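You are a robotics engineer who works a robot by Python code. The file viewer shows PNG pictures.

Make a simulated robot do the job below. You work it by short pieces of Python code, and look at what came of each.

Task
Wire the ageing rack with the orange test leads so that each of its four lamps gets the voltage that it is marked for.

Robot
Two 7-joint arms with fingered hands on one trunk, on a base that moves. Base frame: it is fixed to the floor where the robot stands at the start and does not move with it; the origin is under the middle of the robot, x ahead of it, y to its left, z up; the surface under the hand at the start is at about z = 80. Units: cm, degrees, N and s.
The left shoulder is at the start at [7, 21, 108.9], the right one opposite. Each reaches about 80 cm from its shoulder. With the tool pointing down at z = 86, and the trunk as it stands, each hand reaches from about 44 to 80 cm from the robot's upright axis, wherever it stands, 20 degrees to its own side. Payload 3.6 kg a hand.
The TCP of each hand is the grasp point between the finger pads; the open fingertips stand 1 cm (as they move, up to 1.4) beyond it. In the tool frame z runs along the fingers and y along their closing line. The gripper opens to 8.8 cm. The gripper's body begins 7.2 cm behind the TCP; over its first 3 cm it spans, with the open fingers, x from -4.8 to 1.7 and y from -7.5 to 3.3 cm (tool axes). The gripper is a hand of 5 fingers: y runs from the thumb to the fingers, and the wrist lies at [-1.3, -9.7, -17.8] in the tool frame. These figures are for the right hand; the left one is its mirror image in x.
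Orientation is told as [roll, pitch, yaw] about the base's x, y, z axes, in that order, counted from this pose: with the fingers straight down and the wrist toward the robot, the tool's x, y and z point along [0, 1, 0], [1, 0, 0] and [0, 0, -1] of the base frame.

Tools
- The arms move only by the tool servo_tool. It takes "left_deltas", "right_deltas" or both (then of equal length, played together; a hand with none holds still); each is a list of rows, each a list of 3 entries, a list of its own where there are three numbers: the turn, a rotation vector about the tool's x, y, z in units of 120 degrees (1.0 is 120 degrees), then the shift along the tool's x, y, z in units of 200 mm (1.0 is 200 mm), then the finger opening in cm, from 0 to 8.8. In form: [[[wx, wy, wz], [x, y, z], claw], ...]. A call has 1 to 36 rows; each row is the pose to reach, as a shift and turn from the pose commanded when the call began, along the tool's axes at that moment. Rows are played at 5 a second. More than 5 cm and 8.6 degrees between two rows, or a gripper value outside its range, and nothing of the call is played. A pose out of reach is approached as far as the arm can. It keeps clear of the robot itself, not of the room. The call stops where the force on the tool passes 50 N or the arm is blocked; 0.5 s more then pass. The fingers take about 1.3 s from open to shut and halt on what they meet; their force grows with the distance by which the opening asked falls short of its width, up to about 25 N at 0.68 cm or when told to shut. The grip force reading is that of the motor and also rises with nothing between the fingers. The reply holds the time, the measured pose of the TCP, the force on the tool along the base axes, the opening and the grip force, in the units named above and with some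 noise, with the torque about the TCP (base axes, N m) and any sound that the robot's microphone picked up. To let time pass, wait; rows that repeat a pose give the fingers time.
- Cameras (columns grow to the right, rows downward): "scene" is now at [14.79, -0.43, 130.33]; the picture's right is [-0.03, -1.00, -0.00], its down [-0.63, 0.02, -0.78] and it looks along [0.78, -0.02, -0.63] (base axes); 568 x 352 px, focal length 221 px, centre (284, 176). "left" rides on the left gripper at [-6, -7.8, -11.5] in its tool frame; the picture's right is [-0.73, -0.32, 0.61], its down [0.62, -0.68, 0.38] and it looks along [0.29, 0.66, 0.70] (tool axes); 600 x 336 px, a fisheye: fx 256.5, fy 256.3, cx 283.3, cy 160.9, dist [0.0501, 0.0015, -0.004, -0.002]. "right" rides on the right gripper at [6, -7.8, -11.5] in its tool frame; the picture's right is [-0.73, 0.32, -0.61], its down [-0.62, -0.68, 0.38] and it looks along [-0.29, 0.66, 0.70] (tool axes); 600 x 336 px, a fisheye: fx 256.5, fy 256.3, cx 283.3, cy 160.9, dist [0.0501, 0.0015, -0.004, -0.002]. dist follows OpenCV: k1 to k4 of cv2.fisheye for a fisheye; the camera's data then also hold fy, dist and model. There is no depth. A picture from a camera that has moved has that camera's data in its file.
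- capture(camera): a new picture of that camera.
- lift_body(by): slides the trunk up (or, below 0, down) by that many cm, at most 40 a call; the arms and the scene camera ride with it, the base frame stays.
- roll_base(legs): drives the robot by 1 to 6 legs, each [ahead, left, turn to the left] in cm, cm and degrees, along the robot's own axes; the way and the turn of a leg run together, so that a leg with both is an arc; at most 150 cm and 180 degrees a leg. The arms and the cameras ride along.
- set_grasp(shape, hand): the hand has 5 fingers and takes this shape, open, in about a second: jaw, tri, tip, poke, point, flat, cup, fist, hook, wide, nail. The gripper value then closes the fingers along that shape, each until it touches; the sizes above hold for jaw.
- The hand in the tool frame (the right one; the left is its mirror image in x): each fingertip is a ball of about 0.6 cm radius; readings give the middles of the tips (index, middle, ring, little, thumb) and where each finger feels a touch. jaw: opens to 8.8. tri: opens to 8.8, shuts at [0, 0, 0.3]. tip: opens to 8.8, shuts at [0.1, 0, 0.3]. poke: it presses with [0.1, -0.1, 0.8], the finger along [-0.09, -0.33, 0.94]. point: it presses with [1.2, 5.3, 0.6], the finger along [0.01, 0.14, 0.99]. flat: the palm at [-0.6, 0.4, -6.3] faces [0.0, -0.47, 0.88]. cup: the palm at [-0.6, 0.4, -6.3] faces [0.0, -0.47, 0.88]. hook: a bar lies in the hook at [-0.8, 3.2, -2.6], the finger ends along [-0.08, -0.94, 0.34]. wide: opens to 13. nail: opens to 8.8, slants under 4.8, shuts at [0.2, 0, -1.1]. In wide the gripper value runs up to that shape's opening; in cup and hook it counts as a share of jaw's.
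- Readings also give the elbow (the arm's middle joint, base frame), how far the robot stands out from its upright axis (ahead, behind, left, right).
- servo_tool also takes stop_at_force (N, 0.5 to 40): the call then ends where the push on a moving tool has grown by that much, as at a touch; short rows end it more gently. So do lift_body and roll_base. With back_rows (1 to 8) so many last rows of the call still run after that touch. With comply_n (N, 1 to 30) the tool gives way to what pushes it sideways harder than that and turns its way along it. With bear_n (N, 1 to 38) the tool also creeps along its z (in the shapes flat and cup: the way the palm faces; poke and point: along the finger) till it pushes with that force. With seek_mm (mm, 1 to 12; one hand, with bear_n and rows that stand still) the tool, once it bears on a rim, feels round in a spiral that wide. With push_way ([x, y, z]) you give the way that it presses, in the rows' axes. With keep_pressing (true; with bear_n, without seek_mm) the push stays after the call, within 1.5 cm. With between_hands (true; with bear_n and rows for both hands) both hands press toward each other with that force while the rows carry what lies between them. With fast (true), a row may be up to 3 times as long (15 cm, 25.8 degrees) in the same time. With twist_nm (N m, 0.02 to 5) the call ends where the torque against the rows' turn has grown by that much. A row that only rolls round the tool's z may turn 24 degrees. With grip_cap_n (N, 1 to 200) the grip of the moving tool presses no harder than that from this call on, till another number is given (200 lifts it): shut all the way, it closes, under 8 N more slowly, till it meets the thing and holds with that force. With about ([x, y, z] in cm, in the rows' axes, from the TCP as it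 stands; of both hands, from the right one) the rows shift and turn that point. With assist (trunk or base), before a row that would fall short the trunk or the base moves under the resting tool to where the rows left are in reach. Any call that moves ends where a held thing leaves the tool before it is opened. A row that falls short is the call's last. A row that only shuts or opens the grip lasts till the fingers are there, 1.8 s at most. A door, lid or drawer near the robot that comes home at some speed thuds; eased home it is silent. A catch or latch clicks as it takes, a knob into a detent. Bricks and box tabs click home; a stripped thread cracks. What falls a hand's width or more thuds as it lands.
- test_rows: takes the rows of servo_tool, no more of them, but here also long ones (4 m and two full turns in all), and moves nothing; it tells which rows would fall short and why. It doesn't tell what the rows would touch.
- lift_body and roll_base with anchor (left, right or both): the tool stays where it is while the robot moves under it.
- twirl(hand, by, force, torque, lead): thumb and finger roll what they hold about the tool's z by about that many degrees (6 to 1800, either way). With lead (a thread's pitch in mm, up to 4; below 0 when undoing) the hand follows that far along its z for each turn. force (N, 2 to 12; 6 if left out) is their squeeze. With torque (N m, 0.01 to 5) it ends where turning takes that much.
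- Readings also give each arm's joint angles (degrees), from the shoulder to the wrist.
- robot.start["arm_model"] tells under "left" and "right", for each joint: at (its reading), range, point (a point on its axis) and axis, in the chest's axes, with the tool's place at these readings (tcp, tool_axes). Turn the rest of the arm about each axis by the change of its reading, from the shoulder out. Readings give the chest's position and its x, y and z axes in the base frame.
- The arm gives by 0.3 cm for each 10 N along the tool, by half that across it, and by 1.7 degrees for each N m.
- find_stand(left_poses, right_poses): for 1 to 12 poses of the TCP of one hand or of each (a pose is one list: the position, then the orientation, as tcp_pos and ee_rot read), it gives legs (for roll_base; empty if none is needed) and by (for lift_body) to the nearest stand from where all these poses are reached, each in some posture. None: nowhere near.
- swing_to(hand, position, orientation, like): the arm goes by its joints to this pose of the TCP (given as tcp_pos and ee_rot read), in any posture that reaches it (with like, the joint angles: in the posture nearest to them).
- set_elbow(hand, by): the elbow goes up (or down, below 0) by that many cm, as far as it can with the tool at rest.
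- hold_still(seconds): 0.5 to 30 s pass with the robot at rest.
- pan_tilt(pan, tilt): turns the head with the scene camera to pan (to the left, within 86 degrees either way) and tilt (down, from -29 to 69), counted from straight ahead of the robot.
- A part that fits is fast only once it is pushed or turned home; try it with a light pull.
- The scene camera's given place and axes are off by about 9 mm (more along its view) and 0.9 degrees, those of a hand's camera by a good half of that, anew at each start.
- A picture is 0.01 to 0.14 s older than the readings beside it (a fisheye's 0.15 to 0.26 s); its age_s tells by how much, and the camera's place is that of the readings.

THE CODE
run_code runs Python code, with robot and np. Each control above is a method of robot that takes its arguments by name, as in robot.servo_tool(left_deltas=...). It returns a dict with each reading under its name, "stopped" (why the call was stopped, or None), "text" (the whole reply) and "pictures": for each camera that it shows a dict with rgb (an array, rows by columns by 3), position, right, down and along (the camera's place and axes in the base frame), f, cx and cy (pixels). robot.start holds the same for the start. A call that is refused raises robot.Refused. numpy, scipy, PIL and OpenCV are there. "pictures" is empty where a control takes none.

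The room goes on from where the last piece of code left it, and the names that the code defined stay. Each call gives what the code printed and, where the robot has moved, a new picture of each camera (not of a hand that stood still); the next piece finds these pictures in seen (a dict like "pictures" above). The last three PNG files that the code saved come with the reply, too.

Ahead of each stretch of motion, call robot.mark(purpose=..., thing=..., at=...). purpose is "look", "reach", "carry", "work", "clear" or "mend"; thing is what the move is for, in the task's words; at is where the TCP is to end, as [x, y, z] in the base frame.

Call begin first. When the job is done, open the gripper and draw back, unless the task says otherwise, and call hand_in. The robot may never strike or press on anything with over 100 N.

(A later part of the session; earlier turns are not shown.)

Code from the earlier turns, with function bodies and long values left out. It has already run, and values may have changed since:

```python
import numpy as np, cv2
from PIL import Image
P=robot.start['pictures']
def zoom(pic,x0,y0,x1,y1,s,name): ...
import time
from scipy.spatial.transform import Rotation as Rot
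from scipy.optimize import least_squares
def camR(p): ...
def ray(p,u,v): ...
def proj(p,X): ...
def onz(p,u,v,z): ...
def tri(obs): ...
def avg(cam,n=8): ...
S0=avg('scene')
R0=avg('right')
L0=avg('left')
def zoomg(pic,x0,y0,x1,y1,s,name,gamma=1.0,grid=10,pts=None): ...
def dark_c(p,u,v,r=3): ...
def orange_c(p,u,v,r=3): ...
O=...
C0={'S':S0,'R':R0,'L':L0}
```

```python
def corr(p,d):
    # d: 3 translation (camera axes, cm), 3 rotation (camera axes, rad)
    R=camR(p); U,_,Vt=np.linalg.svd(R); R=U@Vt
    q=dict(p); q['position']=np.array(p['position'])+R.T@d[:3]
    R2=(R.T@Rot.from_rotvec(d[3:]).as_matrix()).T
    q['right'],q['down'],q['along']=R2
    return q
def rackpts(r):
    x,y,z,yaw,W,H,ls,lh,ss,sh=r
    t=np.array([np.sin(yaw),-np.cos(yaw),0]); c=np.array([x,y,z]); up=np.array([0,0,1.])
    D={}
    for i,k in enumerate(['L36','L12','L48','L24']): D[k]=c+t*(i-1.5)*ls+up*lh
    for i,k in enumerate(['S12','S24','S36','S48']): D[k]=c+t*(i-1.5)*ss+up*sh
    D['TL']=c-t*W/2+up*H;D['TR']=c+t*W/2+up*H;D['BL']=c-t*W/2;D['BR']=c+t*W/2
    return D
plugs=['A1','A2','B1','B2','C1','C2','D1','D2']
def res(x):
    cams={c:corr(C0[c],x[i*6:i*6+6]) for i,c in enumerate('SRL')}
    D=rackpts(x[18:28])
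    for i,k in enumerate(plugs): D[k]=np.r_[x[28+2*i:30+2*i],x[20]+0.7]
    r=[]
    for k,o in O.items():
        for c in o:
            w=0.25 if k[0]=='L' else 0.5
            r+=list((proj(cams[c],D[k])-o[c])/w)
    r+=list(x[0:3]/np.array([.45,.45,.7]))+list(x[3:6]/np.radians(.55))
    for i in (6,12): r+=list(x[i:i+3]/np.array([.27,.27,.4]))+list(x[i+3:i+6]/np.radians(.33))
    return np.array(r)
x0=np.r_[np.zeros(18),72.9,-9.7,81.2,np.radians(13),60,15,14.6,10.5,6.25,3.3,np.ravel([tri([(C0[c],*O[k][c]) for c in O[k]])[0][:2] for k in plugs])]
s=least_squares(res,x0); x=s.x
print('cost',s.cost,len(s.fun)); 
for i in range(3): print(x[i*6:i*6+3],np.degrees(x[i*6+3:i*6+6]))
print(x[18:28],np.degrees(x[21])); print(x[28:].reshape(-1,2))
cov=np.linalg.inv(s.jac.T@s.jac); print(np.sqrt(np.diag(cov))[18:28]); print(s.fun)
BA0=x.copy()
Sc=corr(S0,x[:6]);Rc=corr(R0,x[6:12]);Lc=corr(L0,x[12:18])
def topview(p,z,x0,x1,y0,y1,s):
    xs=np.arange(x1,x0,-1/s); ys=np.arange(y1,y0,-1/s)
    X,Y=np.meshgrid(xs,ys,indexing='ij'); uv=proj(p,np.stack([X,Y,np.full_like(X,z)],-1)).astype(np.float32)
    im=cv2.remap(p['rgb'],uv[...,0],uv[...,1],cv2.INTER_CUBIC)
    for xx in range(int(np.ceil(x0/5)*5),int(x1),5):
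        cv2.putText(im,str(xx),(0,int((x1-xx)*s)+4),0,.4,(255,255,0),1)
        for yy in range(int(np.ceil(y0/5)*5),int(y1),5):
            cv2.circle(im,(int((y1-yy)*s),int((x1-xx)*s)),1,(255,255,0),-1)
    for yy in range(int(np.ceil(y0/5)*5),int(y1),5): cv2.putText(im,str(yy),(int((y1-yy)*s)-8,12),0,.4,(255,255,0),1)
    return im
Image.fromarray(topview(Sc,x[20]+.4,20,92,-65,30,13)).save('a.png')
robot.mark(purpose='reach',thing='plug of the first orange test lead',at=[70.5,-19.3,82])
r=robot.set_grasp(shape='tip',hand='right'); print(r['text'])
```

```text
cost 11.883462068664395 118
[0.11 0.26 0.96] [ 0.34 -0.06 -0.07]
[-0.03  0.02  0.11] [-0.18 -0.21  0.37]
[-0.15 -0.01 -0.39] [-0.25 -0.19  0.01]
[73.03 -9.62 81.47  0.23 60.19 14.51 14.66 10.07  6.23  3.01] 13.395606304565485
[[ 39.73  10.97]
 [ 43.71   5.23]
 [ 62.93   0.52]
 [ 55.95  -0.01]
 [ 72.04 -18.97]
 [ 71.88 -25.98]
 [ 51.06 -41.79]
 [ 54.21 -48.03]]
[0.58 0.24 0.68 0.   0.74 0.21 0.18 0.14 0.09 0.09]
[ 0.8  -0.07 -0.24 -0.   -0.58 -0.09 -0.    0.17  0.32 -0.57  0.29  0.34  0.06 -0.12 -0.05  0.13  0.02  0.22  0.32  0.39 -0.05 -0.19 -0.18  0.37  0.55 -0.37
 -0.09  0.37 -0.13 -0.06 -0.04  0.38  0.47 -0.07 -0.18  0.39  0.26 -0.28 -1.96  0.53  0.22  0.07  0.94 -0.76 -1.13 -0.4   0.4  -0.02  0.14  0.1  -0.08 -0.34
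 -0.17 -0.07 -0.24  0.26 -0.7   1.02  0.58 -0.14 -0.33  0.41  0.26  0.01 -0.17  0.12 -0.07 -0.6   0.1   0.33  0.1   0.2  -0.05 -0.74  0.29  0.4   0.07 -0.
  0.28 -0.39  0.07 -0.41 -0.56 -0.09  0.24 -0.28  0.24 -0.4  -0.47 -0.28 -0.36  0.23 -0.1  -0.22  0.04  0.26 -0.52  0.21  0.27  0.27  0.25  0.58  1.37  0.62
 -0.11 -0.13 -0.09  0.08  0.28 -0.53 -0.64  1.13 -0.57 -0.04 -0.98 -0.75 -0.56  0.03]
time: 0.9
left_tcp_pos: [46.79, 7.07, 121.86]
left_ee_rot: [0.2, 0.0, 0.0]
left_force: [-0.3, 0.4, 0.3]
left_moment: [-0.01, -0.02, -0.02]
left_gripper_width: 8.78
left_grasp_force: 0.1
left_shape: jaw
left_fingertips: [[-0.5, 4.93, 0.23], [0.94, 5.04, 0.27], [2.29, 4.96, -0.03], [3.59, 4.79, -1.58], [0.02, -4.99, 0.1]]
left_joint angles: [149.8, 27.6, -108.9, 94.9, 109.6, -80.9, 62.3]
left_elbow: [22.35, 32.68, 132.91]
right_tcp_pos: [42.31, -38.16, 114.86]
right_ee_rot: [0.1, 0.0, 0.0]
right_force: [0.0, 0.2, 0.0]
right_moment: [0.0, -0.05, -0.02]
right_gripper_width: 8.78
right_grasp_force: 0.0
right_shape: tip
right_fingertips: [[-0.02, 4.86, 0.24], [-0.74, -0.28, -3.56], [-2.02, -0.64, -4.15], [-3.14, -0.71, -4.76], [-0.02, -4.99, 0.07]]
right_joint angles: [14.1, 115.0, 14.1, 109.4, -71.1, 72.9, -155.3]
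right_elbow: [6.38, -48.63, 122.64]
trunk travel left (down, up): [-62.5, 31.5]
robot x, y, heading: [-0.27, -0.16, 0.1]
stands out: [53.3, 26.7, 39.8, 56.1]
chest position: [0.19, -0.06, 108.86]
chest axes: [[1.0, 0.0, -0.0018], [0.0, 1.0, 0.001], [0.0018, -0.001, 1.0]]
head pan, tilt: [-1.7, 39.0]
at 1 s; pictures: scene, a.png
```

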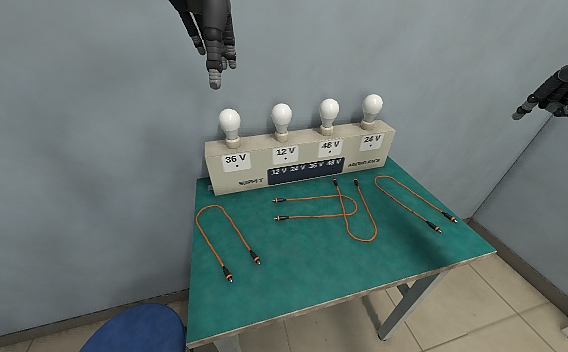

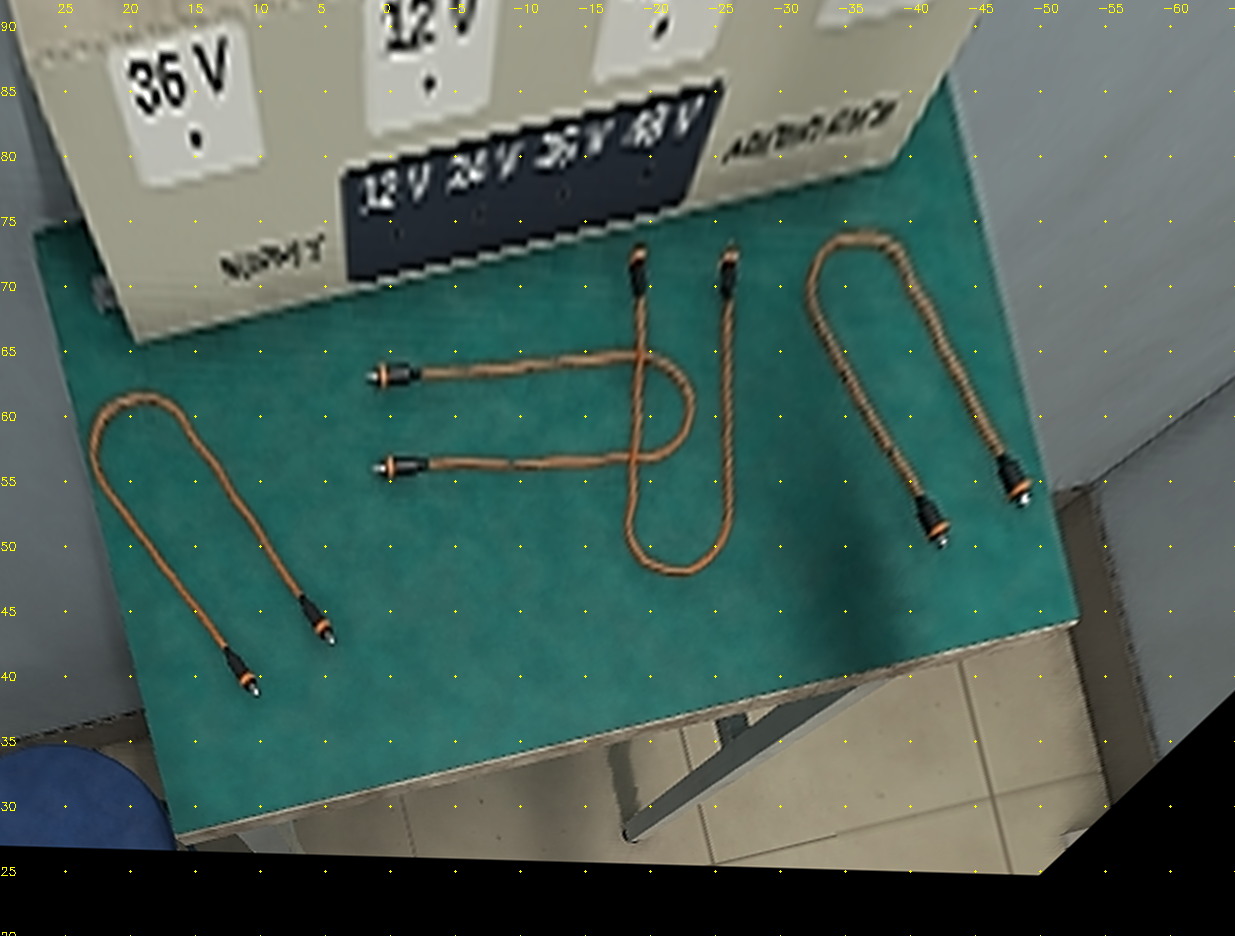

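```python
AM=robot.start['arm_model']
R_ref=np.array([[0,1,0],[1,0,0],[0,0,-1.]]).T
def rpy2R(rpy): return Rot.from_euler('xyz',rpy,degrees=True).as_matrix()@R_ref
def R2rpy(R): return Rot.from_matrix(R@R_ref.T).as_euler('xyz',degrees=True)
def rodr(a,t):
    K=np.array([[0,-a[2],a[1]],[a[2],0,-a[0]],[-a[1],a[0],0]]); return np.eye(3)+np.sin(t)*K+(1-np.cos(t))*K@K
ARM={}
for h in AM:
    m=AM[h]; ax=np.array(m['axis']); ax/=np.linalg.norm(ax,axis=1)[:,None]
    Rt=np.array(m['tool_axes']).T; U,_,Vt=np.linalg.svd(Rt)
    ARM[h]=dict(at=np.array(m['at']),rng=np.array(m['range']),pt=np.array(m['point']),ax=ax,tcp=np.array(m['tcp']),R=U@Vt)
def fk(h,q):
    m=ARM[h]; R=np.eye(3); t=np.zeros(3); pts=[];axs=[]
    for i in range(7):
        pts.append(R@m['pt'][i]+t); axs.append(R@m['ax'][i])
        Ri=rodr(m['ax'][i],np.radians(q[i]-m['at'][i])); ti=m['pt'][i]-Ri@m['pt'][i]
        t=R@ti+t; R=R@Ri
    return R@m['tcp']+t,R@m['R'],np.array(pts),np.array(axs)
def ik(h,p,R,q0,iters=60,center=0.15):
    m=ARM[h]; q=np.array(q0,float); lo,hi=m['rng'].T; mid=(lo+hi)/2; half=(hi-lo)/2
    for it in range(iters):
        pp,RR,pts,axs=fk(h,q)
        e=np.r_[(p-pp)/20,Rot.from_matrix(R@RR.T).as_rotvec()]
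        J=np.r_[np.cross(axs,pp-pts).T/20,axs.T]
        Jp=J.T@np.linalg.inv(J@J.T+1e-3*np.eye(6))
        u=(q-mid)/half; g=-center*u**5*(1 if it<iters-12 else 0)
        dq=Jp@e+(np.eye(7)-np.linalg.pinv(J)@J)@g
        n=np.abs(dq).max(); 
        if n>0.3: dq*=0.3/n
        q=np.clip(q+np.degrees(dq),lo,hi)
    pp,RR,pts,axs=fk(h,q)
    return q,np.linalg.norm(p-pp),np.degrees(np.linalg.norm(Rot.from_matrix(R@RR.T).as_rotvec())),pts
UP=np.array([0,0,1.])
def dirv(deg): return np.array([np.cos(np.radians(deg)),np.sin(np.radians(deg)),0])
def handR(h,adeg,th,roll=0,opt=1):
    a=dirv(adeg); th=np.radians(th)
    xx=a*np.cos(th)+UP*np.sin(th); z=a*np.sin(th)-UP*np.cos(th)
    if (h=='left')!=(opt==2): xx=-xx
    R=np.array([xx,np.cross(z,xx),z]).T
    return rodr(a,np.radians(roll))@R
rng=np.random.default_rng(0)
def sols(h,p,R,stand=(0,0,0,108.86),n=10):
    Rb=rodr(UP,np.radians(stand[2])); c=np.array([stand[0],stand[1],stand[3]])
    pl=Rb.T@(p-c); Rl=Rb.T@R; out=[]; m=ARM[h]; lo,hi=m['rng'].T
    for i in range(n):
        q,ep,er,pts=ik(h,pl,Rl,lo+(hi-lo)*rng.random(7))
        if ep<0.2 and er<1:
            mar=np.minimum(q-lo,hi-q).min()
            if not any(np.abs(q-o[1]).max()<25 for o in out): out.append((mar,q,Rb@pts[3]+c))
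    return sorted(out,key=lambda o:-o[0])
RP=rackpts(BA0[18:28]); YAW=np.degrees(BA0[21]); N=dirv(YAW); ZT=BA0[20]
pd={'A1':-147,'A2':-145,'B1':92,'B2':92,'C1':0,'C2':0,'D1':-153,'D2':-153}
PP={k:np.r_[BA0[28+2*i:30+2*i],ZT+.7]-1.0*dirv(pd[k]) for i,k in enumerate(plugs)}
def show(h,name,p,R,stand):
    s=sols(h,p,R,stand)
    print(h,name,'NONE' if not s else ' | '.join('m%d %s el%s'%(a,np.round(b).astype(int),np.round(c).astype(int)) for a,b,c in s[:3]))
st=(0,0,0,108.86)
for h in ('right','left'):
    for k in plugs: show(h,k,PP[k],handR(h,pd[k],35),st)
    for k in ['L36','L12','L48','L24','S12','S24','S36','S48']: show(h,k,RP[k]-2*N,handR(h,YAW,35),st)
Image.fromarray(np.hstack([topview(Rc,25,-20,80,-70,50,5),topview(Lc,25,-20,80,-70,50,5)])).save('a.png')
Image.fromarray(np.hstack([topview(Rc,0,-20,80,-70,50,5),topview(Lc,0,-20,80,-70,50,5)])).save('b.png')
```

```text
right A1 NONE
right A2 NONE
right B1 m34 [  59   26  -65   80 -128   46 -119] el[ 32 -32  95] | m29 [  91   25 -117   80 -118   19  -88] el[ 36 -32 108]
right B2 m39 [ 69  37 -86 100  44 -41  87] el[ 31 -37 100] | m27 [  74   37  -93  100 -136   38  -88] el[ 32 -37 102] | m15 [ 35  21 -38 100  36 -65  53] el[ 25 -30  86]
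right C1 m6 [  91   10 -124   55 -120   74  -19] el[ 37 -24 108] | m5 [ 49 -18   9  55 121  75 -74] el[ 31 -12  92]
right C2 m9 [ 48 -13  14  60 -56 -71  98] el[ 31 -15  91] | m6 [ 49 -16  20  60 119  69 -84] el[ 31 -13  91] | m1 [ 81  24 -99  60  39 -80 151] el[ 36 -31 104]
right D1 NONE
right D2 NONE
right L36 NONE
right L12 m4 [ 103   -4 -125   57 -109   77  -25] el[ 37 -16 114]
right L48 m3 [  94   18 -106   63   50  -77  143] el[ 37 -28 111] | m2 [ 55 -17   7  63 -48 -78  86] el[ 33 -12  94] | m1 [ 56 -22  15  63 125  74 -97] el[ 32 -10  95]
right L24 m17 [  90   28 -100   51 -131   64  -54] el[ 35 -33 109] | m14 [ 63  -5  20  51 -43 -66  76] el[ 35 -19  97] | m13 [  65   -9   31   51  128   63 -108] el[ 36 -17  98]
right S12 m4 [  92   -8 -123   49 -116   76  -22] el[ 37 -14 109]
right S24 m7 [  94    1 -123   56 -119   73  -23] el[ 38 -19 109] | m1 [ 49 -21  -8  56 -48 -79 105] el[ 30 -10  92]
right S36 m10 [  93    9 -121   59 -123   70  -25] el[ 38 -23 109] | m2 [ 49 -20   5  59 128  73 -85] el[ 30 -11  92]
right S48 m14 [  92   16 -118   59 -127   67  -31] el[ 37 -27 109] | m4 [ 78  20 -89  59  32 -76 138] el[ 36 -28 103]
left A1 m27 [ 60  58 -76 107 114 -53 -13] el[ 24  46 100] | m15 [  85   57 -108  107  -49   42  157] el[ 26  45 106] | m5 [ 62  58 -78 107 -65  53 166] el[ 24  46 101]
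left A2 m19 [ 51  43 -61  99 100 -61  -3] el[27 40 95] | m17 [  93   43 -118   99  -38   34  154] el[ 31  40 109]
left B1 NONE
left B2 NONE
left C1 NONE
left C2 NONE
left D1 NONE
left D2 NONE
left L36 NONE
left L12 NONE
left L48 NONE
left L24 NONE
left S12 NONE
left S24 NONE
left S36 NONE
left S48 NONE
at 1 s; pictures: a.png, b.png
```

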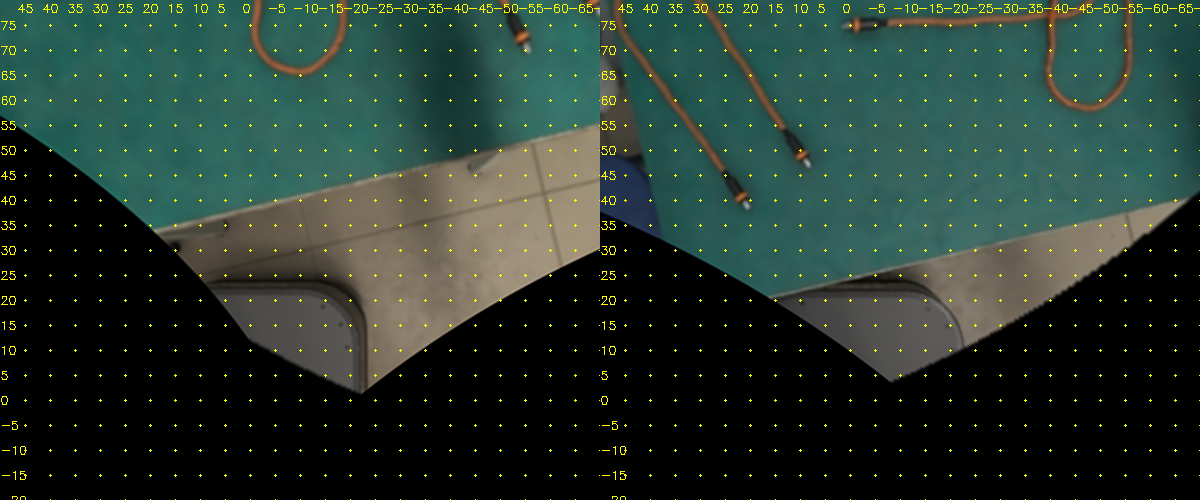

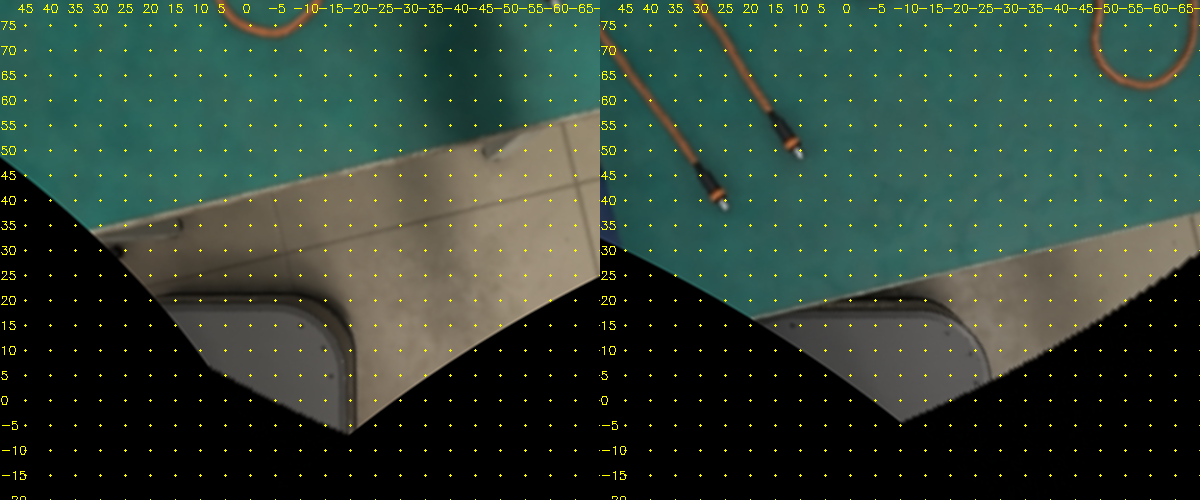

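```python
SEED={'right':np.array([85,25,-105,75,-120,55,-50.]),'left':np.array([85,25,-105,75,120,-55,50.])}
def one(h,p,R,stand,q0=None):
    Rb=rodr(UP,np.radians(stand[2])); c=np.array([stand[0],stand[1],stand[3]])
    q,ep,er,pts=ik(h,Rb.T@(p-c),Rb.T@R,SEED[h] if q0 is None else q0,iters=50,center=0.3)
    lo,hi=ARM[h]['rng'].T
    return (np.minimum(q-lo,hi-q).min() if ep<.2 and er<1 else -1-ep),q,Rb@pts[3]+c
sg={'right':1,'left':-1}
print(handR('right',0,35,30)@np.array([-1.3,-9.7,-17.8]),handR('left',0,35,-30)@np.array([1.3,-9.7,-17.8]))
t0=time.time()
for st in [(14,-20,13,108.86),(14,-20,13,120),(14,-20,13,130),(10,-20,5,120),(10,-14,13,120)]:
    print('stand',st)
    for h in ('right','left'):
        s=h+' '
        for k in plugs: s+='%s:%d '%(k,one(h,PP[k],handR(h,pd[k],35),st)[0])
        for k in ['L36','L12','L48','L24','S12','S24','S36','S48']:
            s+='%s:%d/%d '%(k,one(h,RP[k]-2*N,handR(h,YAW,35),st)[0],one(h,RP[k]-2*N,handR(h,YAW,35,30*sg[h]),st)[0])
        print(s)
print(time.time()-t0)
```

```text
[-11.27   1.48  16.83] [-11.27  -1.48  16.83]
stand (14, -20, 13, 108.86)
right A1:-11 A2:-8 B1:11 B2:8 C1:0 C2:1 D1:-26 D2:-24 L36:-22/-3 L12:0/11 L48:2/11 L24:1/9 S12:-3/11 S24:0/12 S36:1/12 S48:2/12 
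left A1:12 A2:17 B1:-16 B2:-8 C1:-3 C2:-12 D1:9 D2:-10 L36:-2/-1 L12:-1/-3 L48:-8/-2 L24:-37/-11 S12:-3/-5 S24:-2/-6 S36:-3/-6 S48:-11/-5 
stand (14, -20, 13, 120)
right A1:-8 A2:-5 B1:-1 B2:-2 C1:0 C2:0 D1:-20 D2:-17 L36:-47/-5 L12:-1/12 L48:2/13 L24:2/14 S12:-3/12 S24:0/14 S36:0/14 S48:1/15 
left A1:16 A2:20 B1:-8 B2:-8 C1:-3 C2:-23 D1:4 D2:-22 L36:-5/-1 L12:-4/-5 L48:-8/-6 L24:-21/-15 S12:-7/-6 S24:-6/-3 S36:-5/-2 S48:-24/-3 
stand (14, -20, 13, 130)
right A1:-11 A2:-5 B1:-3 B2:-4 C1:0 C2:1 D1:-12 D2:-10 L36:-28/-17 L12:-1/14 L48:1/16 L24:4/22 S12:-12/14 S24:1/19 S36:1/20 S48:3/22 
left A1:16 A2:19 B1:-5 B2:-5 C1:-19 C2:-29 D1:-21 D2:-25 L36:-7/-1 L12:-7/-1 L48:-22/-1 L24:-29/-18 S12:0/8 S24:-1/8 S36:-8/3 S48:-21/-10 
stand (10, -20, 5, 120)
right A1:-13 A2:-6 B1:3 B2:-1 C1:-1 C2:0 D1:-14 D2:-15 L36:-26/-16 L12:-9/12 L48:2/17 L24:6/20 S12:-24/5 S24:-5/17 S36:0/18 S48:3/20 
left A1:18 A2:21 B1:-7 B2:-8 C1:-3 C2:-19 D1:10 D2:-6 L36:-4/-1 L12:-3/-4 L48:-4/-5 L24:-23/-12 S12:-6/-5 S24:-5/-4 S36:-4/-3 S48:-12/-2 
stand (10, -14, 13, 120)
right A1:-6 A2:-6 B1:-1 B2:-3 C1:0 C2:1 D1:-17 D2:-16 L36:-70/8 L12:0/13 L48:3/14 L24:4/19 S12:-1/15 S24:0/16 S36:2/17 S48:3/19 
left A1:19 A2:22 B1:-4 B2:-9 C1:-30 C2:-24 D1:-96 D2:-22 L36:-4/-2 L12:-2/-4 L48:-13/-6 L24:-38/-29 S12:-4/-4 S24:-16/-3 S36:-23/0 S48:-20/-23 
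12.938189029693604
at 1 s; pictures: none, as the robot has not moved
```

```python
def wrap(a): return (a+180)%360-180
def rodrv(a,t):
    K=np.array([[0,-a[2],a[1]],[a[2],0,-a[0]],[-a[1],a[0],0]]); t=np.asarray(t)[...,None,None]
    return np.eye(3)+np.sin(t)*K+(1-np.cos(t))*(K@K)
def sp1(a,u,v):
    up=u-(u@a)[...,None]*a; vp=v-(v@a)[...,None]*a
    return np.arctan2(np.cross(up,vp)@a,(up*vp).sum(-1))
def dec3(a1,a2,a3,R,sgn):
    v=R@a3; c=a1@a2
    al=((v@a1)-c*(a2@a3))/(1-c*c); be=((a2@a3)-c*(v@a1))/(1-c*c)
    cr=np.cross(a1,a2); g2=(1-al**2-be**2-2*al*be*c)/(cr@cr)
    z=al[:,None]*a1+be[:,None]*a2+sgn*np.sqrt(np.clip(g2,0,None))[:,None]*cr
    t2=sp1(a2,np.broadcast_to(a3,z.shape),z); t1=sp1(a1,z,v)
    M=np.swapaxes(rodrv(a1,t1)@rodrv(a2,t2),1,2)@R
    u=np.cross(a3,a2); t3=sp1(a3,np.broadcast_to(u,z.shape),M@u)
    return np.degrees(np.stack([t1,t2,t3],1))
for h,m in ARM.items():
    m['S']=m['pt'][1]; m['W']=m['pt'][5]; m['Wt']=m['R'].T@(m['W']-m['tcp'])
    m['q4s']=np.linspace(2,144,285)
    m['W4']=np.array([rodr(m['ax'][3],np.radians(q-m['at'][3]))@(m['W']-m['pt'][3])+m['pt'][3] for q in m['q4s']])
    m['d4']=np.linalg.norm(m['W4']-m['S'],axis=1); print(h,m['Wt'],m['d4'].max(),m['q4s'][m['d4'].argmax()])
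PSI=np.radians(np.arange(0,360,3.))
def aik(h,p,R,stand,wb=None):
    m=ARM[h]; Rb=rodr(UP,np.radians(stand[2])); c=np.array([stand[0],stand[1],stand[3]])
    p=Rb.T@(p-c); R=Rb.T@R
    W=p+R@m['Wt']; d=np.linalg.norm(W-m['S']); i0=m['d4'].argmax()
    if d>m['d4'][i0] or d<m['d4'][-1]: return None
    q4=np.interp(-d,-m['d4'][i0:],m['q4s'][i0:]); R4=rodr(m['ax'][3],np.radians(q4-m['at'][3]))
    w0=R4@(m['W']-m['pt'][3])+m['pt'][3]-m['S']; w1=(W-m['S'])/d; w0/=np.linalg.norm(w0)
    cr=np.cross(w0,w1); R0_=rodr(cr/np.linalg.norm(cr),np.arctan2(np.linalg.norm(cr),w0@w1))
    Rs=rodrv(w1,PSI)@R0_
    El=(Rs@(m['pt'][3]-m['S'])+m['S'])@Rb.T+c
    Rw=np.swapaxes(Rs@R4,1,2)@(R@m['R'].T)
    Q=[];E=[]
    for s1 in (1,-1):
        qs=dec3(*m['ax'][:3],Rs,s1)+m['at'][:3]
        for s2 in (1,-1):
            qw=dec3(*m['ax'][4:],Rw,s2)+m['at'][4:]
            Q.append(np.c_[qs,np.full(len(qs),q4),qw]);E.append(El)
    Q=wrap(np.concatenate(Q));E=np.concatenate(E); lo,hi=m['rng'].T
    mar=np.minimum(Q-lo,hi-Q); mar[:,3]=np.minimum(Q[:,3]-22,144-Q[:,3]); mar=mar.min(1)
    ok=(E[:,2]>ZT+11)&(Q[:,1]<90)
    if wb is not None: ok&=(Q[:,5]*sg[h]*wb>0)
    if not ok.any(): return None
    i=np.where(ok)[0][mar[ok].argmax()]
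    return mar[i],Q[i],E[i]
def mg(h,p,R,st,wb=1):
    r=aik(h,p,R,st,wb); return -99 if r is None else r[0]
r=aik('right',PP['B1'],handR('right',92,35),(0,0,0,108.86),1); print(r, fk('right',r[1])[0],PP['B1'])
JK=['L36','L12','L48','L24','S12','S24','S36','S48']
def table(st):
    print('stand',st)
    for h in ('right','left'):
        s=h+' '
        for k in plugs: s+='%s:%d '%(k,mg(h,PP[k],handR(h,pd[k],35),st))
        for k in JK: s+='%s:%d/%d '%(k,mg(h,RP[k]-2*N,handR(h,YAW,35),st),mg(h,RP[k]-2*N,handR(h,YAW,35,30*sg[h]),st))
        print(s.replace('-99','x'))
t0=time.time()
for st in [(0,0,0,108.86),(0,0,0,120),(14,-20,13,108.86),(14,-20,13,120),(14,-20,13,130),(10,-20,5,120),(10,-14,13,120),(10,-20,-10,115)]: table(st)
print(time.time()-t0)
```

```text
left [  1.25  -9.68 -17.79] 60.07913976990715 11.0
right [ -1.26  -9.69 -17.79] 60.083358188339034 11.0
(np.float64(44.90617503612668), array([  80.34,   28.32,  -99.12,   80.5 , -119.09,   28.89, -100.88]), array([ 34.7 , -32.94, 103.76])) [ 62.96  -0.48 -26.69] [62.96 -0.48 82.17]
stand (0, 0, 0, 108.86)
right A1:-8 A2:-19 B1:44 B2:28 C1:11 C2:13 D1:x D2:x L36:x/11 L12:10/22 L48:15/26 L24:23/7 S12:10/25 S24:12/27 S36:14/29 S48:18/30 
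left A1:36 A2:38 B1:x B2:x C1:x C2:x D1:x D2:x L36:0/-2 L12:x/2 L48:x/x L24:x/x S12:x/-1 S24:x/x S36:x/x S48:x/x 
stand (0, 0, 0, 120)
right A1:x A2:x B1:40 B2:19 C1:7 C2:17 D1:x D2:x L36:x/9 L12:12/27 L48:19/31 L24:17/x S12:0/23 S24:14/26 S36:18/24 S48:18/17 
left A1:39 A2:41 B1:x B2:x C1:x C2:x D1:x D2:x L36:-3/4 L12:x/x L48:x/x L24:x/x S12:x/x S24:x/x S36:x/x S48:x/x 
stand (14, -20, 13, 108.86)
right A1:-1 A2:8 B1:12 B2:9 C1:1 C2:1 D1:2 D2:-3 L36:x/-1 L12:0/17 L48:5/17 L24:3/16 S12:-3/16 S24:3/17 S36:4/18 S48:4/17 
left A1:19 A2:26 B1:x B2:-12 C1:-5 C2:-14 D1:9 D2:-10 L36:-1/-1 L12:-3/6 L48:-10/3 L24:x/x S12:2/12 S24:-1/12 S36:-7/10 S48:-15/5 
stand (14, -20, 13, 120)
right A1:x A2:-3 B1:-2 B2:-2 C1:1 C2:1 D1:9 D2:1 L36:x/-2 L12:0/18 L48:4/18 L24:4/21 S12:-4/16 S24:2/18 S36:4/19 S48:4/20 
left A1:25 A2:30 B1:x B2:-12 C1:-4 C2:x D1:4 D2:x L36:4/7 L12:3/14 L48:-10/8 L24:x/x S12:3/15 S24:0/16 S36:-5/13 S48:x/4 
stand (14, -20, 13, 130)
right A1:x A2:x B1:-10 B2:-2 C1:3 C2:6 D1:11 D2:1 L36:x/x L12:-1/18 L48:4/20 L24:10/27 S12:x/15 S24:2/22 S36:5/23 S48:7/25 
left A1:25 A2:30 B1:x B2:x C1:x C2:x D1:x D2:x L36:5/11 L12:2/15 L48:x/6 L24:x/x S12:3/15 S24:0/14 S36:x/8 S48:x/x 
stand (10, -20, 5, 120)
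right A1:x A2:x B1:4 B2:-1 C1:3 C2:4 D1:1 D2:-9 L36:x/x L12:-9/12 L48:7/22 L24:9/26 S12:x/7 S24:-2/17 S36:5/23 S48:8/24 
left A1:24 A2:29 B1:x B2:-10 C1:0 C2:x D1:11 D2:x L36:2/4 L12:1/12 L48:-6/7 L24:x/x S12:3/14 S24:-1/14 S36:-2/11 S48:x/4 
stand (10, -14, 13, 120)
right A1:2 A2:7 B1:-2 B2:-10 C1:3 C2:4 D1:0 D2:-9 L36:x/8 L12:4/19 L48:5/20 L24:8/27 S12:3/20 S24:5/20 S36:5/22 S48:6/23 
left A1:29 A2:33 B1:x B2:x C1:x C2:x D1:x D2:x L36:1/8 L12:-6/9 L48:x/-5 L24:x/x S12:-6/11 S24:x/7 S36:x/1 S48:x/x 
stand (10, -20, -10, 115)
right A1:x A2:x B1:11 B2:10 C1:-11 C2:2 D1:-9 D2:x L36:x/x L12:x/-10 L48:0/15 L24:13/27 S12:x/x S24:x/-3 S36:x/8 S48:1/17 
left A1:9 A2:23 B1:-10 B2:-2 C1:2 C2:-3 D1:37 D2:21 L36:-1/7 L12:-1/10 L48:-2/13 L24:x/1 S12:0/13 S24:0/13 S36:0/14 S48:-2/15 
2.0724289417266846
at 1 s; pictures: none, as the robot has not moved
```

```python
TE0=np.array([27.5,16.5]); TE1=np.array([44,-53.]); TN=N[:2]; TT=np.array([N[1],-N[0]])
LEGS=[np.array([35,13.]),np.array([49,-46.]),np.array([33,11.]),np.array([47,-50.])]
def standok(st,clr=4):
    c=np.array(st[:2],float); Rb=rodr(UP,np.radians(st[2]))[:2,:2]
    for l in LEGS:
        u=np.abs(Rb.T@(l-c))-np.array([25,23])+8
        if np.linalg.norm(np.clip(u,0,None))-8<clr+2: return False
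    e=c-TE0; a=-(e@TN); b=e@TT; bb=max(0,-b,b-71.5)
    if np.hypot(max(a,0),bb)<20: return False
    u=Rb.T@(np.array([35,42.])-c); 
    if np.linalg.norm(np.clip(np.abs(u)-np.array([25,23]),0,None))<25: return False
    return True
def insm(h,k,st,opt,th=35,rolls=(0,20,40,60)):
    s=sg[h]*(1 if opt==1 else -1)
    v=[min(mg(h,RP[k]-2*N,handR(h,YAW,th,r*s,opt),st),mg(h,RP[k]-5*N,handR(h,YAW,th,r*s,opt),st)) for r in rolls]
    return max(v),rolls[int(np.argmax(v))]
PSI=np.radians(np.arange(0,360,6.))
def search(h,pk,jk,opt,th,xs,ys,hs,zs,tmax=40):
    out=[];t0=time.time()
    for x_ in xs:
      for y_ in ys:
        for hd in hs:
          if not standok((x_,y_,hd)): continue
          for z_ in zs:
            st=(x_,y_,hd,z_)
            m=99
            for k in pk:
                m=min(m,mg(h,PP[k],handR(h,pd[k],th,0,opt),st))
                if m<5: break
            if m<5: continue
            ms=[insm(h,k,st,opt,th,(20,45)) for k in jk]
            out.append((round(min(m,*[a for a,b in ms])),st,round(m),[(round(a),b) for a,b in ms]))
    out.sort(key=lambda o:-o[0]); print(h,pk,jk,opt,round(time.time()-t0))
    for o in out[:6]: print('  ',o)
search('left',['A1','A2'],['S12','L12'],1,35,[0,6,12,18],[-30,-20,-10,0],[0,15,30,45],[109,122])
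search('left',['A1','A2'],['S36','L36'],1,35,[0,6,12,18],[-30,-20,-10,0],[0,15,30,45],[109,122])
search('left',['D1','D2'],['S24','L24'],1,35,[10,15,20,25],[-55,-45,-35,-25],[-20,-10,0,10,20],[109,122])
search('right',['D1','D2'],['S24','L24'],1,35,[10,15,20,25],[-55,-45,-35,-25,-15],[10,20,30,40],[109,122])
```

```text
left ['A1', 'A2'] ['S12', 'L12'] 1 2
   (21, (12, -20, 0, 122), 25, [(22, 45), (21, 45)])
   (15, (12, -20, 15, 122), 23, [(15, 45), (15, 45)])
   (12, (6, -20, 0, 122), 22, [(14, 45), (12, 45)])
   (10, (12, -20, 0, 109), 10, [(16, 45), (13, 45)])
   (9, (12, -30, 0, 122), 13, [(12, 45), (9, 20)])
   (8, (18, -30, 30, 122), 10, [(12, 45), (8, 45)])
left ['A1', 'A2'] ['S36', 'L36'] 1 2
   (13, (12, -30, 0, 122), 13, [(20, 45), (16, 45)])
   (11, (0, -20, 0, 122), 17, [(11, 45), (11, 45)])
   (10, (12, -30, 15, 122), 10, [(12, 45), (18, 45)])
   (10, (18, -30, 30, 122), 10, [(12, 45), (19, 45)])
   (9, (6, -30, 0, 122), 9, [(11, 45), (19, 45)])
   (9, (6, -20, 15, 122), 19, [(9, 45), (10, 45)])
left ['D1', 'D2'] ['S24', 'L24'] 1 3
   (21, (10, -25, -10, 122), 27, [(22, 45), (21, 45)])
   (20, (10, -25, -20, 122), 44, [(22, 45), (20, 45)])
   (20, (15, -25, -10, 122), 32, [(21, 45), (20, 45)])
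   (18, (15, -45, -20, 122), 34, [(22, 45), (18, 45)])
   (18, (15, -45, -10, 122), 40, [(18, 45), (20, 45)])
   (18, (15, -45, 0, 122), 45, [(18, 45), (19, 45)])
right ['D1', 'D2'] ['S24', 'L24'] 1 1
   (18, (10, -45, 40, 122), 18, [(19, 45), (24, 45)])
   (16, (15, -35, 40, 122), 16, [(20, 45), (21, 45)])
   (13, (10, -35, 40, 122), 13, [(23, 45), (24, 45)])
   (11, (10, -35, 30, 122), 11, [(26, 45), (28, 45)])
   (9, (15, -25, 20, 122), 9, [(23, 45), (28, 45)])
   (9, (15, -25, 30, 122), 9, [(22, 45), (23, 45)])
at 1 s; pictures: none, as the robot has not moved
```

```python
from scipy.interpolate import PchipInterpolator, CubicSpline
from scipy.spatial.transform import RotationSpline, Slerp
LAST={'r':r if isinstance(r,dict) else None}
LAST['r']=robot.start
def meas(h,r=None):
    r=r or LAST['r']; return np.array(r[h+'_tcp_pos'],float),rpy2R(r[h+'_ee_rot'])
CMD={h:[*meas(h),8.8] for h in ('left','right')}
CMD['right'][1]=rpy2R([0,0,0]); CMD['right'][0]=np.array([42.30,-38.155,114.85])
def mkpath(h,wps,v=3.5,w=6.5,ramp=3,nmin=2):
    pts=[tuple(CMD[h])]+[(np.array(p,float),R,c) for p,R,c in wps]
    seg=[max(np.linalg.norm(b[0]-a[0])/v,np.degrees(Rot.from_matrix(a[1].T@b[1]).magnitude())/w,0.05) for a,b in zip(pts,pts[1:])]
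    s=np.r_[0,np.cumsum(seg)]
    Pf=PchipInterpolator(s,np.array([p[0] for p in pts])) if len(pts)>2 else (lambda t: pts[0][0]+np.outer(t/s[-1],pts[1][0]-pts[0][0]))
    Rf=Slerp(s,Rot.from_matrix(np.array([p[1] for p in pts])))
    ss=np.linspace(0,s[-1],400); pp=Pf(ss); rr=Rf(ss)
    dl=np.maximum(np.linalg.norm(np.diff(pp,axis=0),axis=1)/v,np.degrees((rr[:-1].inv()*rr[1:]).magnitude())/w)+1e-9
    L=np.r_[0,np.cumsum(dl)]
    n=nmin
    while True:
        sp=np.minimum(1,np.minimum(np.arange(n)+1,n-np.arange(n))/float(ramp))
        if sp.sum()>=L[-1]: break
        n+=1
    t=np.clip(np.interp(np.cumsum(sp)/sp.sum()*L[-1],L,ss),0,s[-1])
    return list(zip(Pf(t),Rf(t).as_matrix(),np.interp(t,s,[p[2] for p in pts])))
def torows(h,poses):
    p0,R0_,_=CMD[h]
    return [[(np.degrees(Rot.from_matrix(R0_.T@R).as_rotvec())/120).tolist(),(R0_.T@(p-p0)/20).tolist(),float(np.clip(c,0,8.8))] for p,R,c in poses]
def brief(h,r):
    keys=[k for k in r if k.startswith(h) and k not in (h+'_shape',)]
    print('t',r.get('time'),'stopped:',r['stopped'])
    print('  ',{k[len(h)+1:]:(np.round(r[k],2).tolist() if not isinstance(r[k],(str,dict)) else r[k]) for k in keys if 'fingertips' not in k})
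    known=('time','left_','right_','trunk travel','robot x','stands out','chest','head pan')
    for l in r['text'].split('\n'):
        if not l.startswith(known): print('   >',l)
def run(h,poses,test=False,**kw):
    rows=torows(h,poses)
    if test:
        t=robot.test_rows(**{h+'_deltas':rows}); print(len(rows),'rows:',t['text']); return t
    r=robot.servo_tool(**{h+'_deltas':rows},**kw); LAST['r']=r
    if r['stopped'] or 'bear_n' in kw: CMD[h]=[*meas(h),poses[-1][2]]
    else: CMD[h]=[poses[-1][0].copy(),poses[-1][1].copy(),poses[-1][2]]
    brief(h,r); p,R=meas(h)
    print('   err to last row',p-poses[-1][0],np.degrees(Rot.from_matrix(R@poses[-1][1].T).as_rotvec()))
    return r
Rg=handR('right',0,37)
pa=mkpath('right',[(np.array([61.5,-20.5,94.5]),Rg,3.4)])
run('right',pa,test=True)
```

```text
17 rows: right hand would fall short: row 14, 15, 16, 17 (row 14: joint 2, 6 at its end (1 is at the shoulder); short by 0.5 cm and 1.0 degrees; another posture of the arm reaches the last pose; with assist the robot looks for a place from which the rows are in reach)
right fingertips at the last pose, as now bent (base frame): [[61.4, -25.3, 94.4], [58.6, -20.1, 96.9], [57.0, -19.8, 96.8], [56.0, -19.7, 96.5], [61.4, -15.4, 94.5]]
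at 1 s; pictures: scene
```

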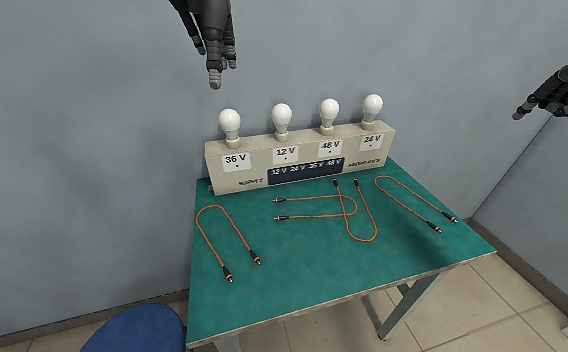

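```python
PSI=np.radians(np.arange(0,360,3.))
st0=(0.19,-0.06,0.1,108.86)
for p in ([61.5,-20.5,94.5],[63,-22,93],[65,-20,90],[66,-23,95],PP['C1']):
    for ad,ro in ((0,0),(10,0),(10,15)):
        print(p,ad,ro,aik('right',np.array(p,float),handR('right',ad,37,ro),st0,1))
q0=np.array(LAST['r']['right_joint angles'])
q1=aik('right',np.array([63,-21,94.]),handR('right',8,37,10),st0,1)[1]
for u in np.linspace(0,1,11):
    p,R,pts,_=fk('right',q0+(q1-q0)*u); print(p+[0.19,-.06,108.86],R2rpy(R),pts[3]+[0,0,108.86],pts[5]+[0,0,108.86])
```

```text
[61.5, -20.5, 94.5] 0 0 (np.float64(4.934545715617162), array([ 124.51,   17.69, -141.25,   97.12, -104.62,   76.07,   -2.19]), array([ 32.84, -28.49, 123.97]))
[61.5, -20.5, 94.5] 10 0 (np.float64(7.286666045203219), array([ 123.74,   24.92, -138.03,  102.4 , -114.38,   73.71,   -7.67]), array([ 32.04, -32.07, 123.07]))
[61.5, -20.5, 94.5] 10 15 (np.float64(13.671745194218204), array([ 121.54,   34.76, -131.18,  102.1 , -110.45,   67.33,  -11.94]), array([ 30.58, -36.6 , 121.17]))
[63, -22, 93] 0 0 (np.float64(5.631276516954927), array([ 120.79,   19.64, -140.58,   93.69, -107.93,   75.37,   -4.05]), array([ 33.52, -29.47, 122.15]))
[63, -22, 93] 10 0 (np.float64(8.336982937545713), array([ 119.97,   26.81, -137.15,   98.92, -117.54,   72.66,   -9.75]), array([ 32.58, -32.98, 121.24]))
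[63, -22, 93] 10 15 (np.float64(14.824590432240939), array([ 117.53,   36.23, -129.64,   98.39, -112.92,   66.18,  -14.61]), array([ 31.01, -37.24, 119.38]))
[65, -20, 90] 0 0 (np.float64(6.90631889715803), array([ 114.67,   14.78, -140.09,   85.8 , -107.96,   74.01,   -3.92]), array([ 35.34, -26.92, 119.52]))
[65, -20, 90] 10 0 (np.float64(9.852079727569333), array([ 114.03,   21.72, -136.5 ,   91.61, -118.01,   71.15,   -8.76]), array([ 34.59, -30.4 , 118.95]))
[65, -20, 90] 10 15 (np.float64(16.84604207759969), array([ 111.95,   30.9 , -129.03,   91.87, -114.04,   64.15,  -12.99]), array([ 33.21, -34.72, 117.55]))
[66, -23, 95] 0 0 (np.float64(7.053991689581949), array([ 120.03,   19.3 , -139.53,   85.5 , -106.13,   73.95,  -11.65]), array([ 33.73, -29.26, 121.85]))
[66, -23, 95] 10 0 (np.float64(10.56071635396421), array([ 119.5 ,   26.28, -135.83,   91.  , -115.01,   70.44,  -17.11]), array([ 32.78, -32.67, 121.14]))
[66, -23, 95] 10 15 (np.float64(16.066930857300946), array([ 118.7 ,   33.43, -130.93,   89.83, -107.4 ,   62.99,  -21.63]), array([ 31.47, -35.98, 120.18]))
[ 71.04 -18.97  82.17] 0 0 (np.float64(11.589907239759157), array([  95.65,    7.6 , -135.4 ,   57.59, -112.35,   69.41,  -12.86]), array([ 37.76, -22.94, 109.93]))
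[ 71.04 -18.97  82.17] 10 0 (np.float64(15.366229527328215), array([  96.21,   14.18, -131.63,   65.87, -122.15,   65.12,  -15.62]), array([ 37.34, -26.31, 110.32]))
[ 71.04 -18.97  82.17] 10 15 (np.float64(23.300838608067494), array([  95.07,   21.78, -123.53,   67.41, -117.08,   57.7 ,  -19.83]), array([ 36.46, -30.04, 109.97]))
[ 41.99 -37.97 115.07] [-0.15 -0.21  0.03] [  6.15 -48.41 122.82] [ 32.04 -39.13 132.83]
[ 42.73 -41.03 110.7 ] [ 15.11   3.25 -15.42] [  5.77 -50.35 117.99] [ 32.58 -44.29 128.07]
[ 44.54 -41.27 105.72] [ 27.33  11.5  -26.26] [  7.08 -51.41 113.33] [ 34.45 -46.68 122.57]
[ 47.19 -38.85 100.99] [ 35.34  21.73 -33.23] [  9.9  -51.57 109.46] [ 37.54 -46.12 117.38]
[ 50.12 -34.36  97.06] [ 38.82  31.4  -38.45] [ 13.82 -50.85 106.86] [ 41.25 -42.89 113.26]
[ 52.73 -28.78  94.08] [ 37.61  38.48 -44.35] [ 18.33 -49.33 105.84] [ 44.77 -37.69 110.54]
[ 54.74 -23.3   91.91] [ 32.66  41.28 -52.31] [ 22.85 -47.12 106.5 ] [ 47.44 -31.45 109.05]
[ 56.3 -19.1  90.4] [ 27.15  38.83 -61.22] [ 26.82 -44.35 108.75] [ 49.   -25.25 108.36]
[ 57.94 -17.13  89.71] [ 25.    31.61 -69.08] [ 29.78 -41.16 112.31] [ 49.64 -20.09 108.06]
[ 60.14 -17.85  90.54] [ 28.17  21.31 -75.65] [ 31.41 -37.7  116.8 ] [ 49.87 -16.71 108.12]
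[ 62.95 -21.11  94.  ] [ 37.   10.  -82.1] [ 31.52 -34.05 121.78] [ 50.18 -15.52 108.93]
at 1 s; pictures: none, as the robot has not moved
```

```python
p=np.array([63.5,-21.5,94.]); R=handR('right',8,37,8)
q1=aik('right',p,R,st0,1)[1]; print(q1)
robot.mark(purpose='reach',thing='plug of the orange test lead for 48 V',at=[71.0,-19.0,82.2])
r=robot.swing_to(hand='right',position=p.tolist(),orientation=R2rpy(R).tolist(),like=q1.tolist()); LAST['r']=r
CMD['right']=[p,R,8.8]; brief('right',r); print(r['right_fingertips'],r['chest position'])
R1=avg('right');S1=avg('scene');L1=avg('left',4)
zoomg(R1,0,0,600,336,2,'a.png',0.8,50); zoomg(S1,200,60,480,260,5,'b.png',0.7); zoomg(L1,300,0,600,240,4,'c.png',0.7,20)
```

```text
[ 120.66   28.94 -134.66   96.61 -111.59   69.17  -11.51]
t 5.1 stopped: None
   {'tcp_pos': [63.55, -21.4, 93.94], 'ee_rot': [36.8, 8.1, -81.8], 'force': [-0.4, -0.6, 0.4], 'moment': [0.01, 0.02, 0.03], 'gripper_width': 8.78, 'grasp_force': 0.1, 'joint angles': [119.1, 30.6, -131.4, 97.2, -113.2, 71.6, -12.3], 'elbow': [32.44, -35.11, 120.67]}
[[-0.02, 4.86, 0.24], [-0.8, -0.27, -3.98], [-2.11, -0.57, -4.55], [-3.12, -0.64, -5.29], [-0.02, -4.99, 0.07]] [0.21, -0.14, 108.84]
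at 5 s; pictures: scene, right, a.png, b.png, c.png
```

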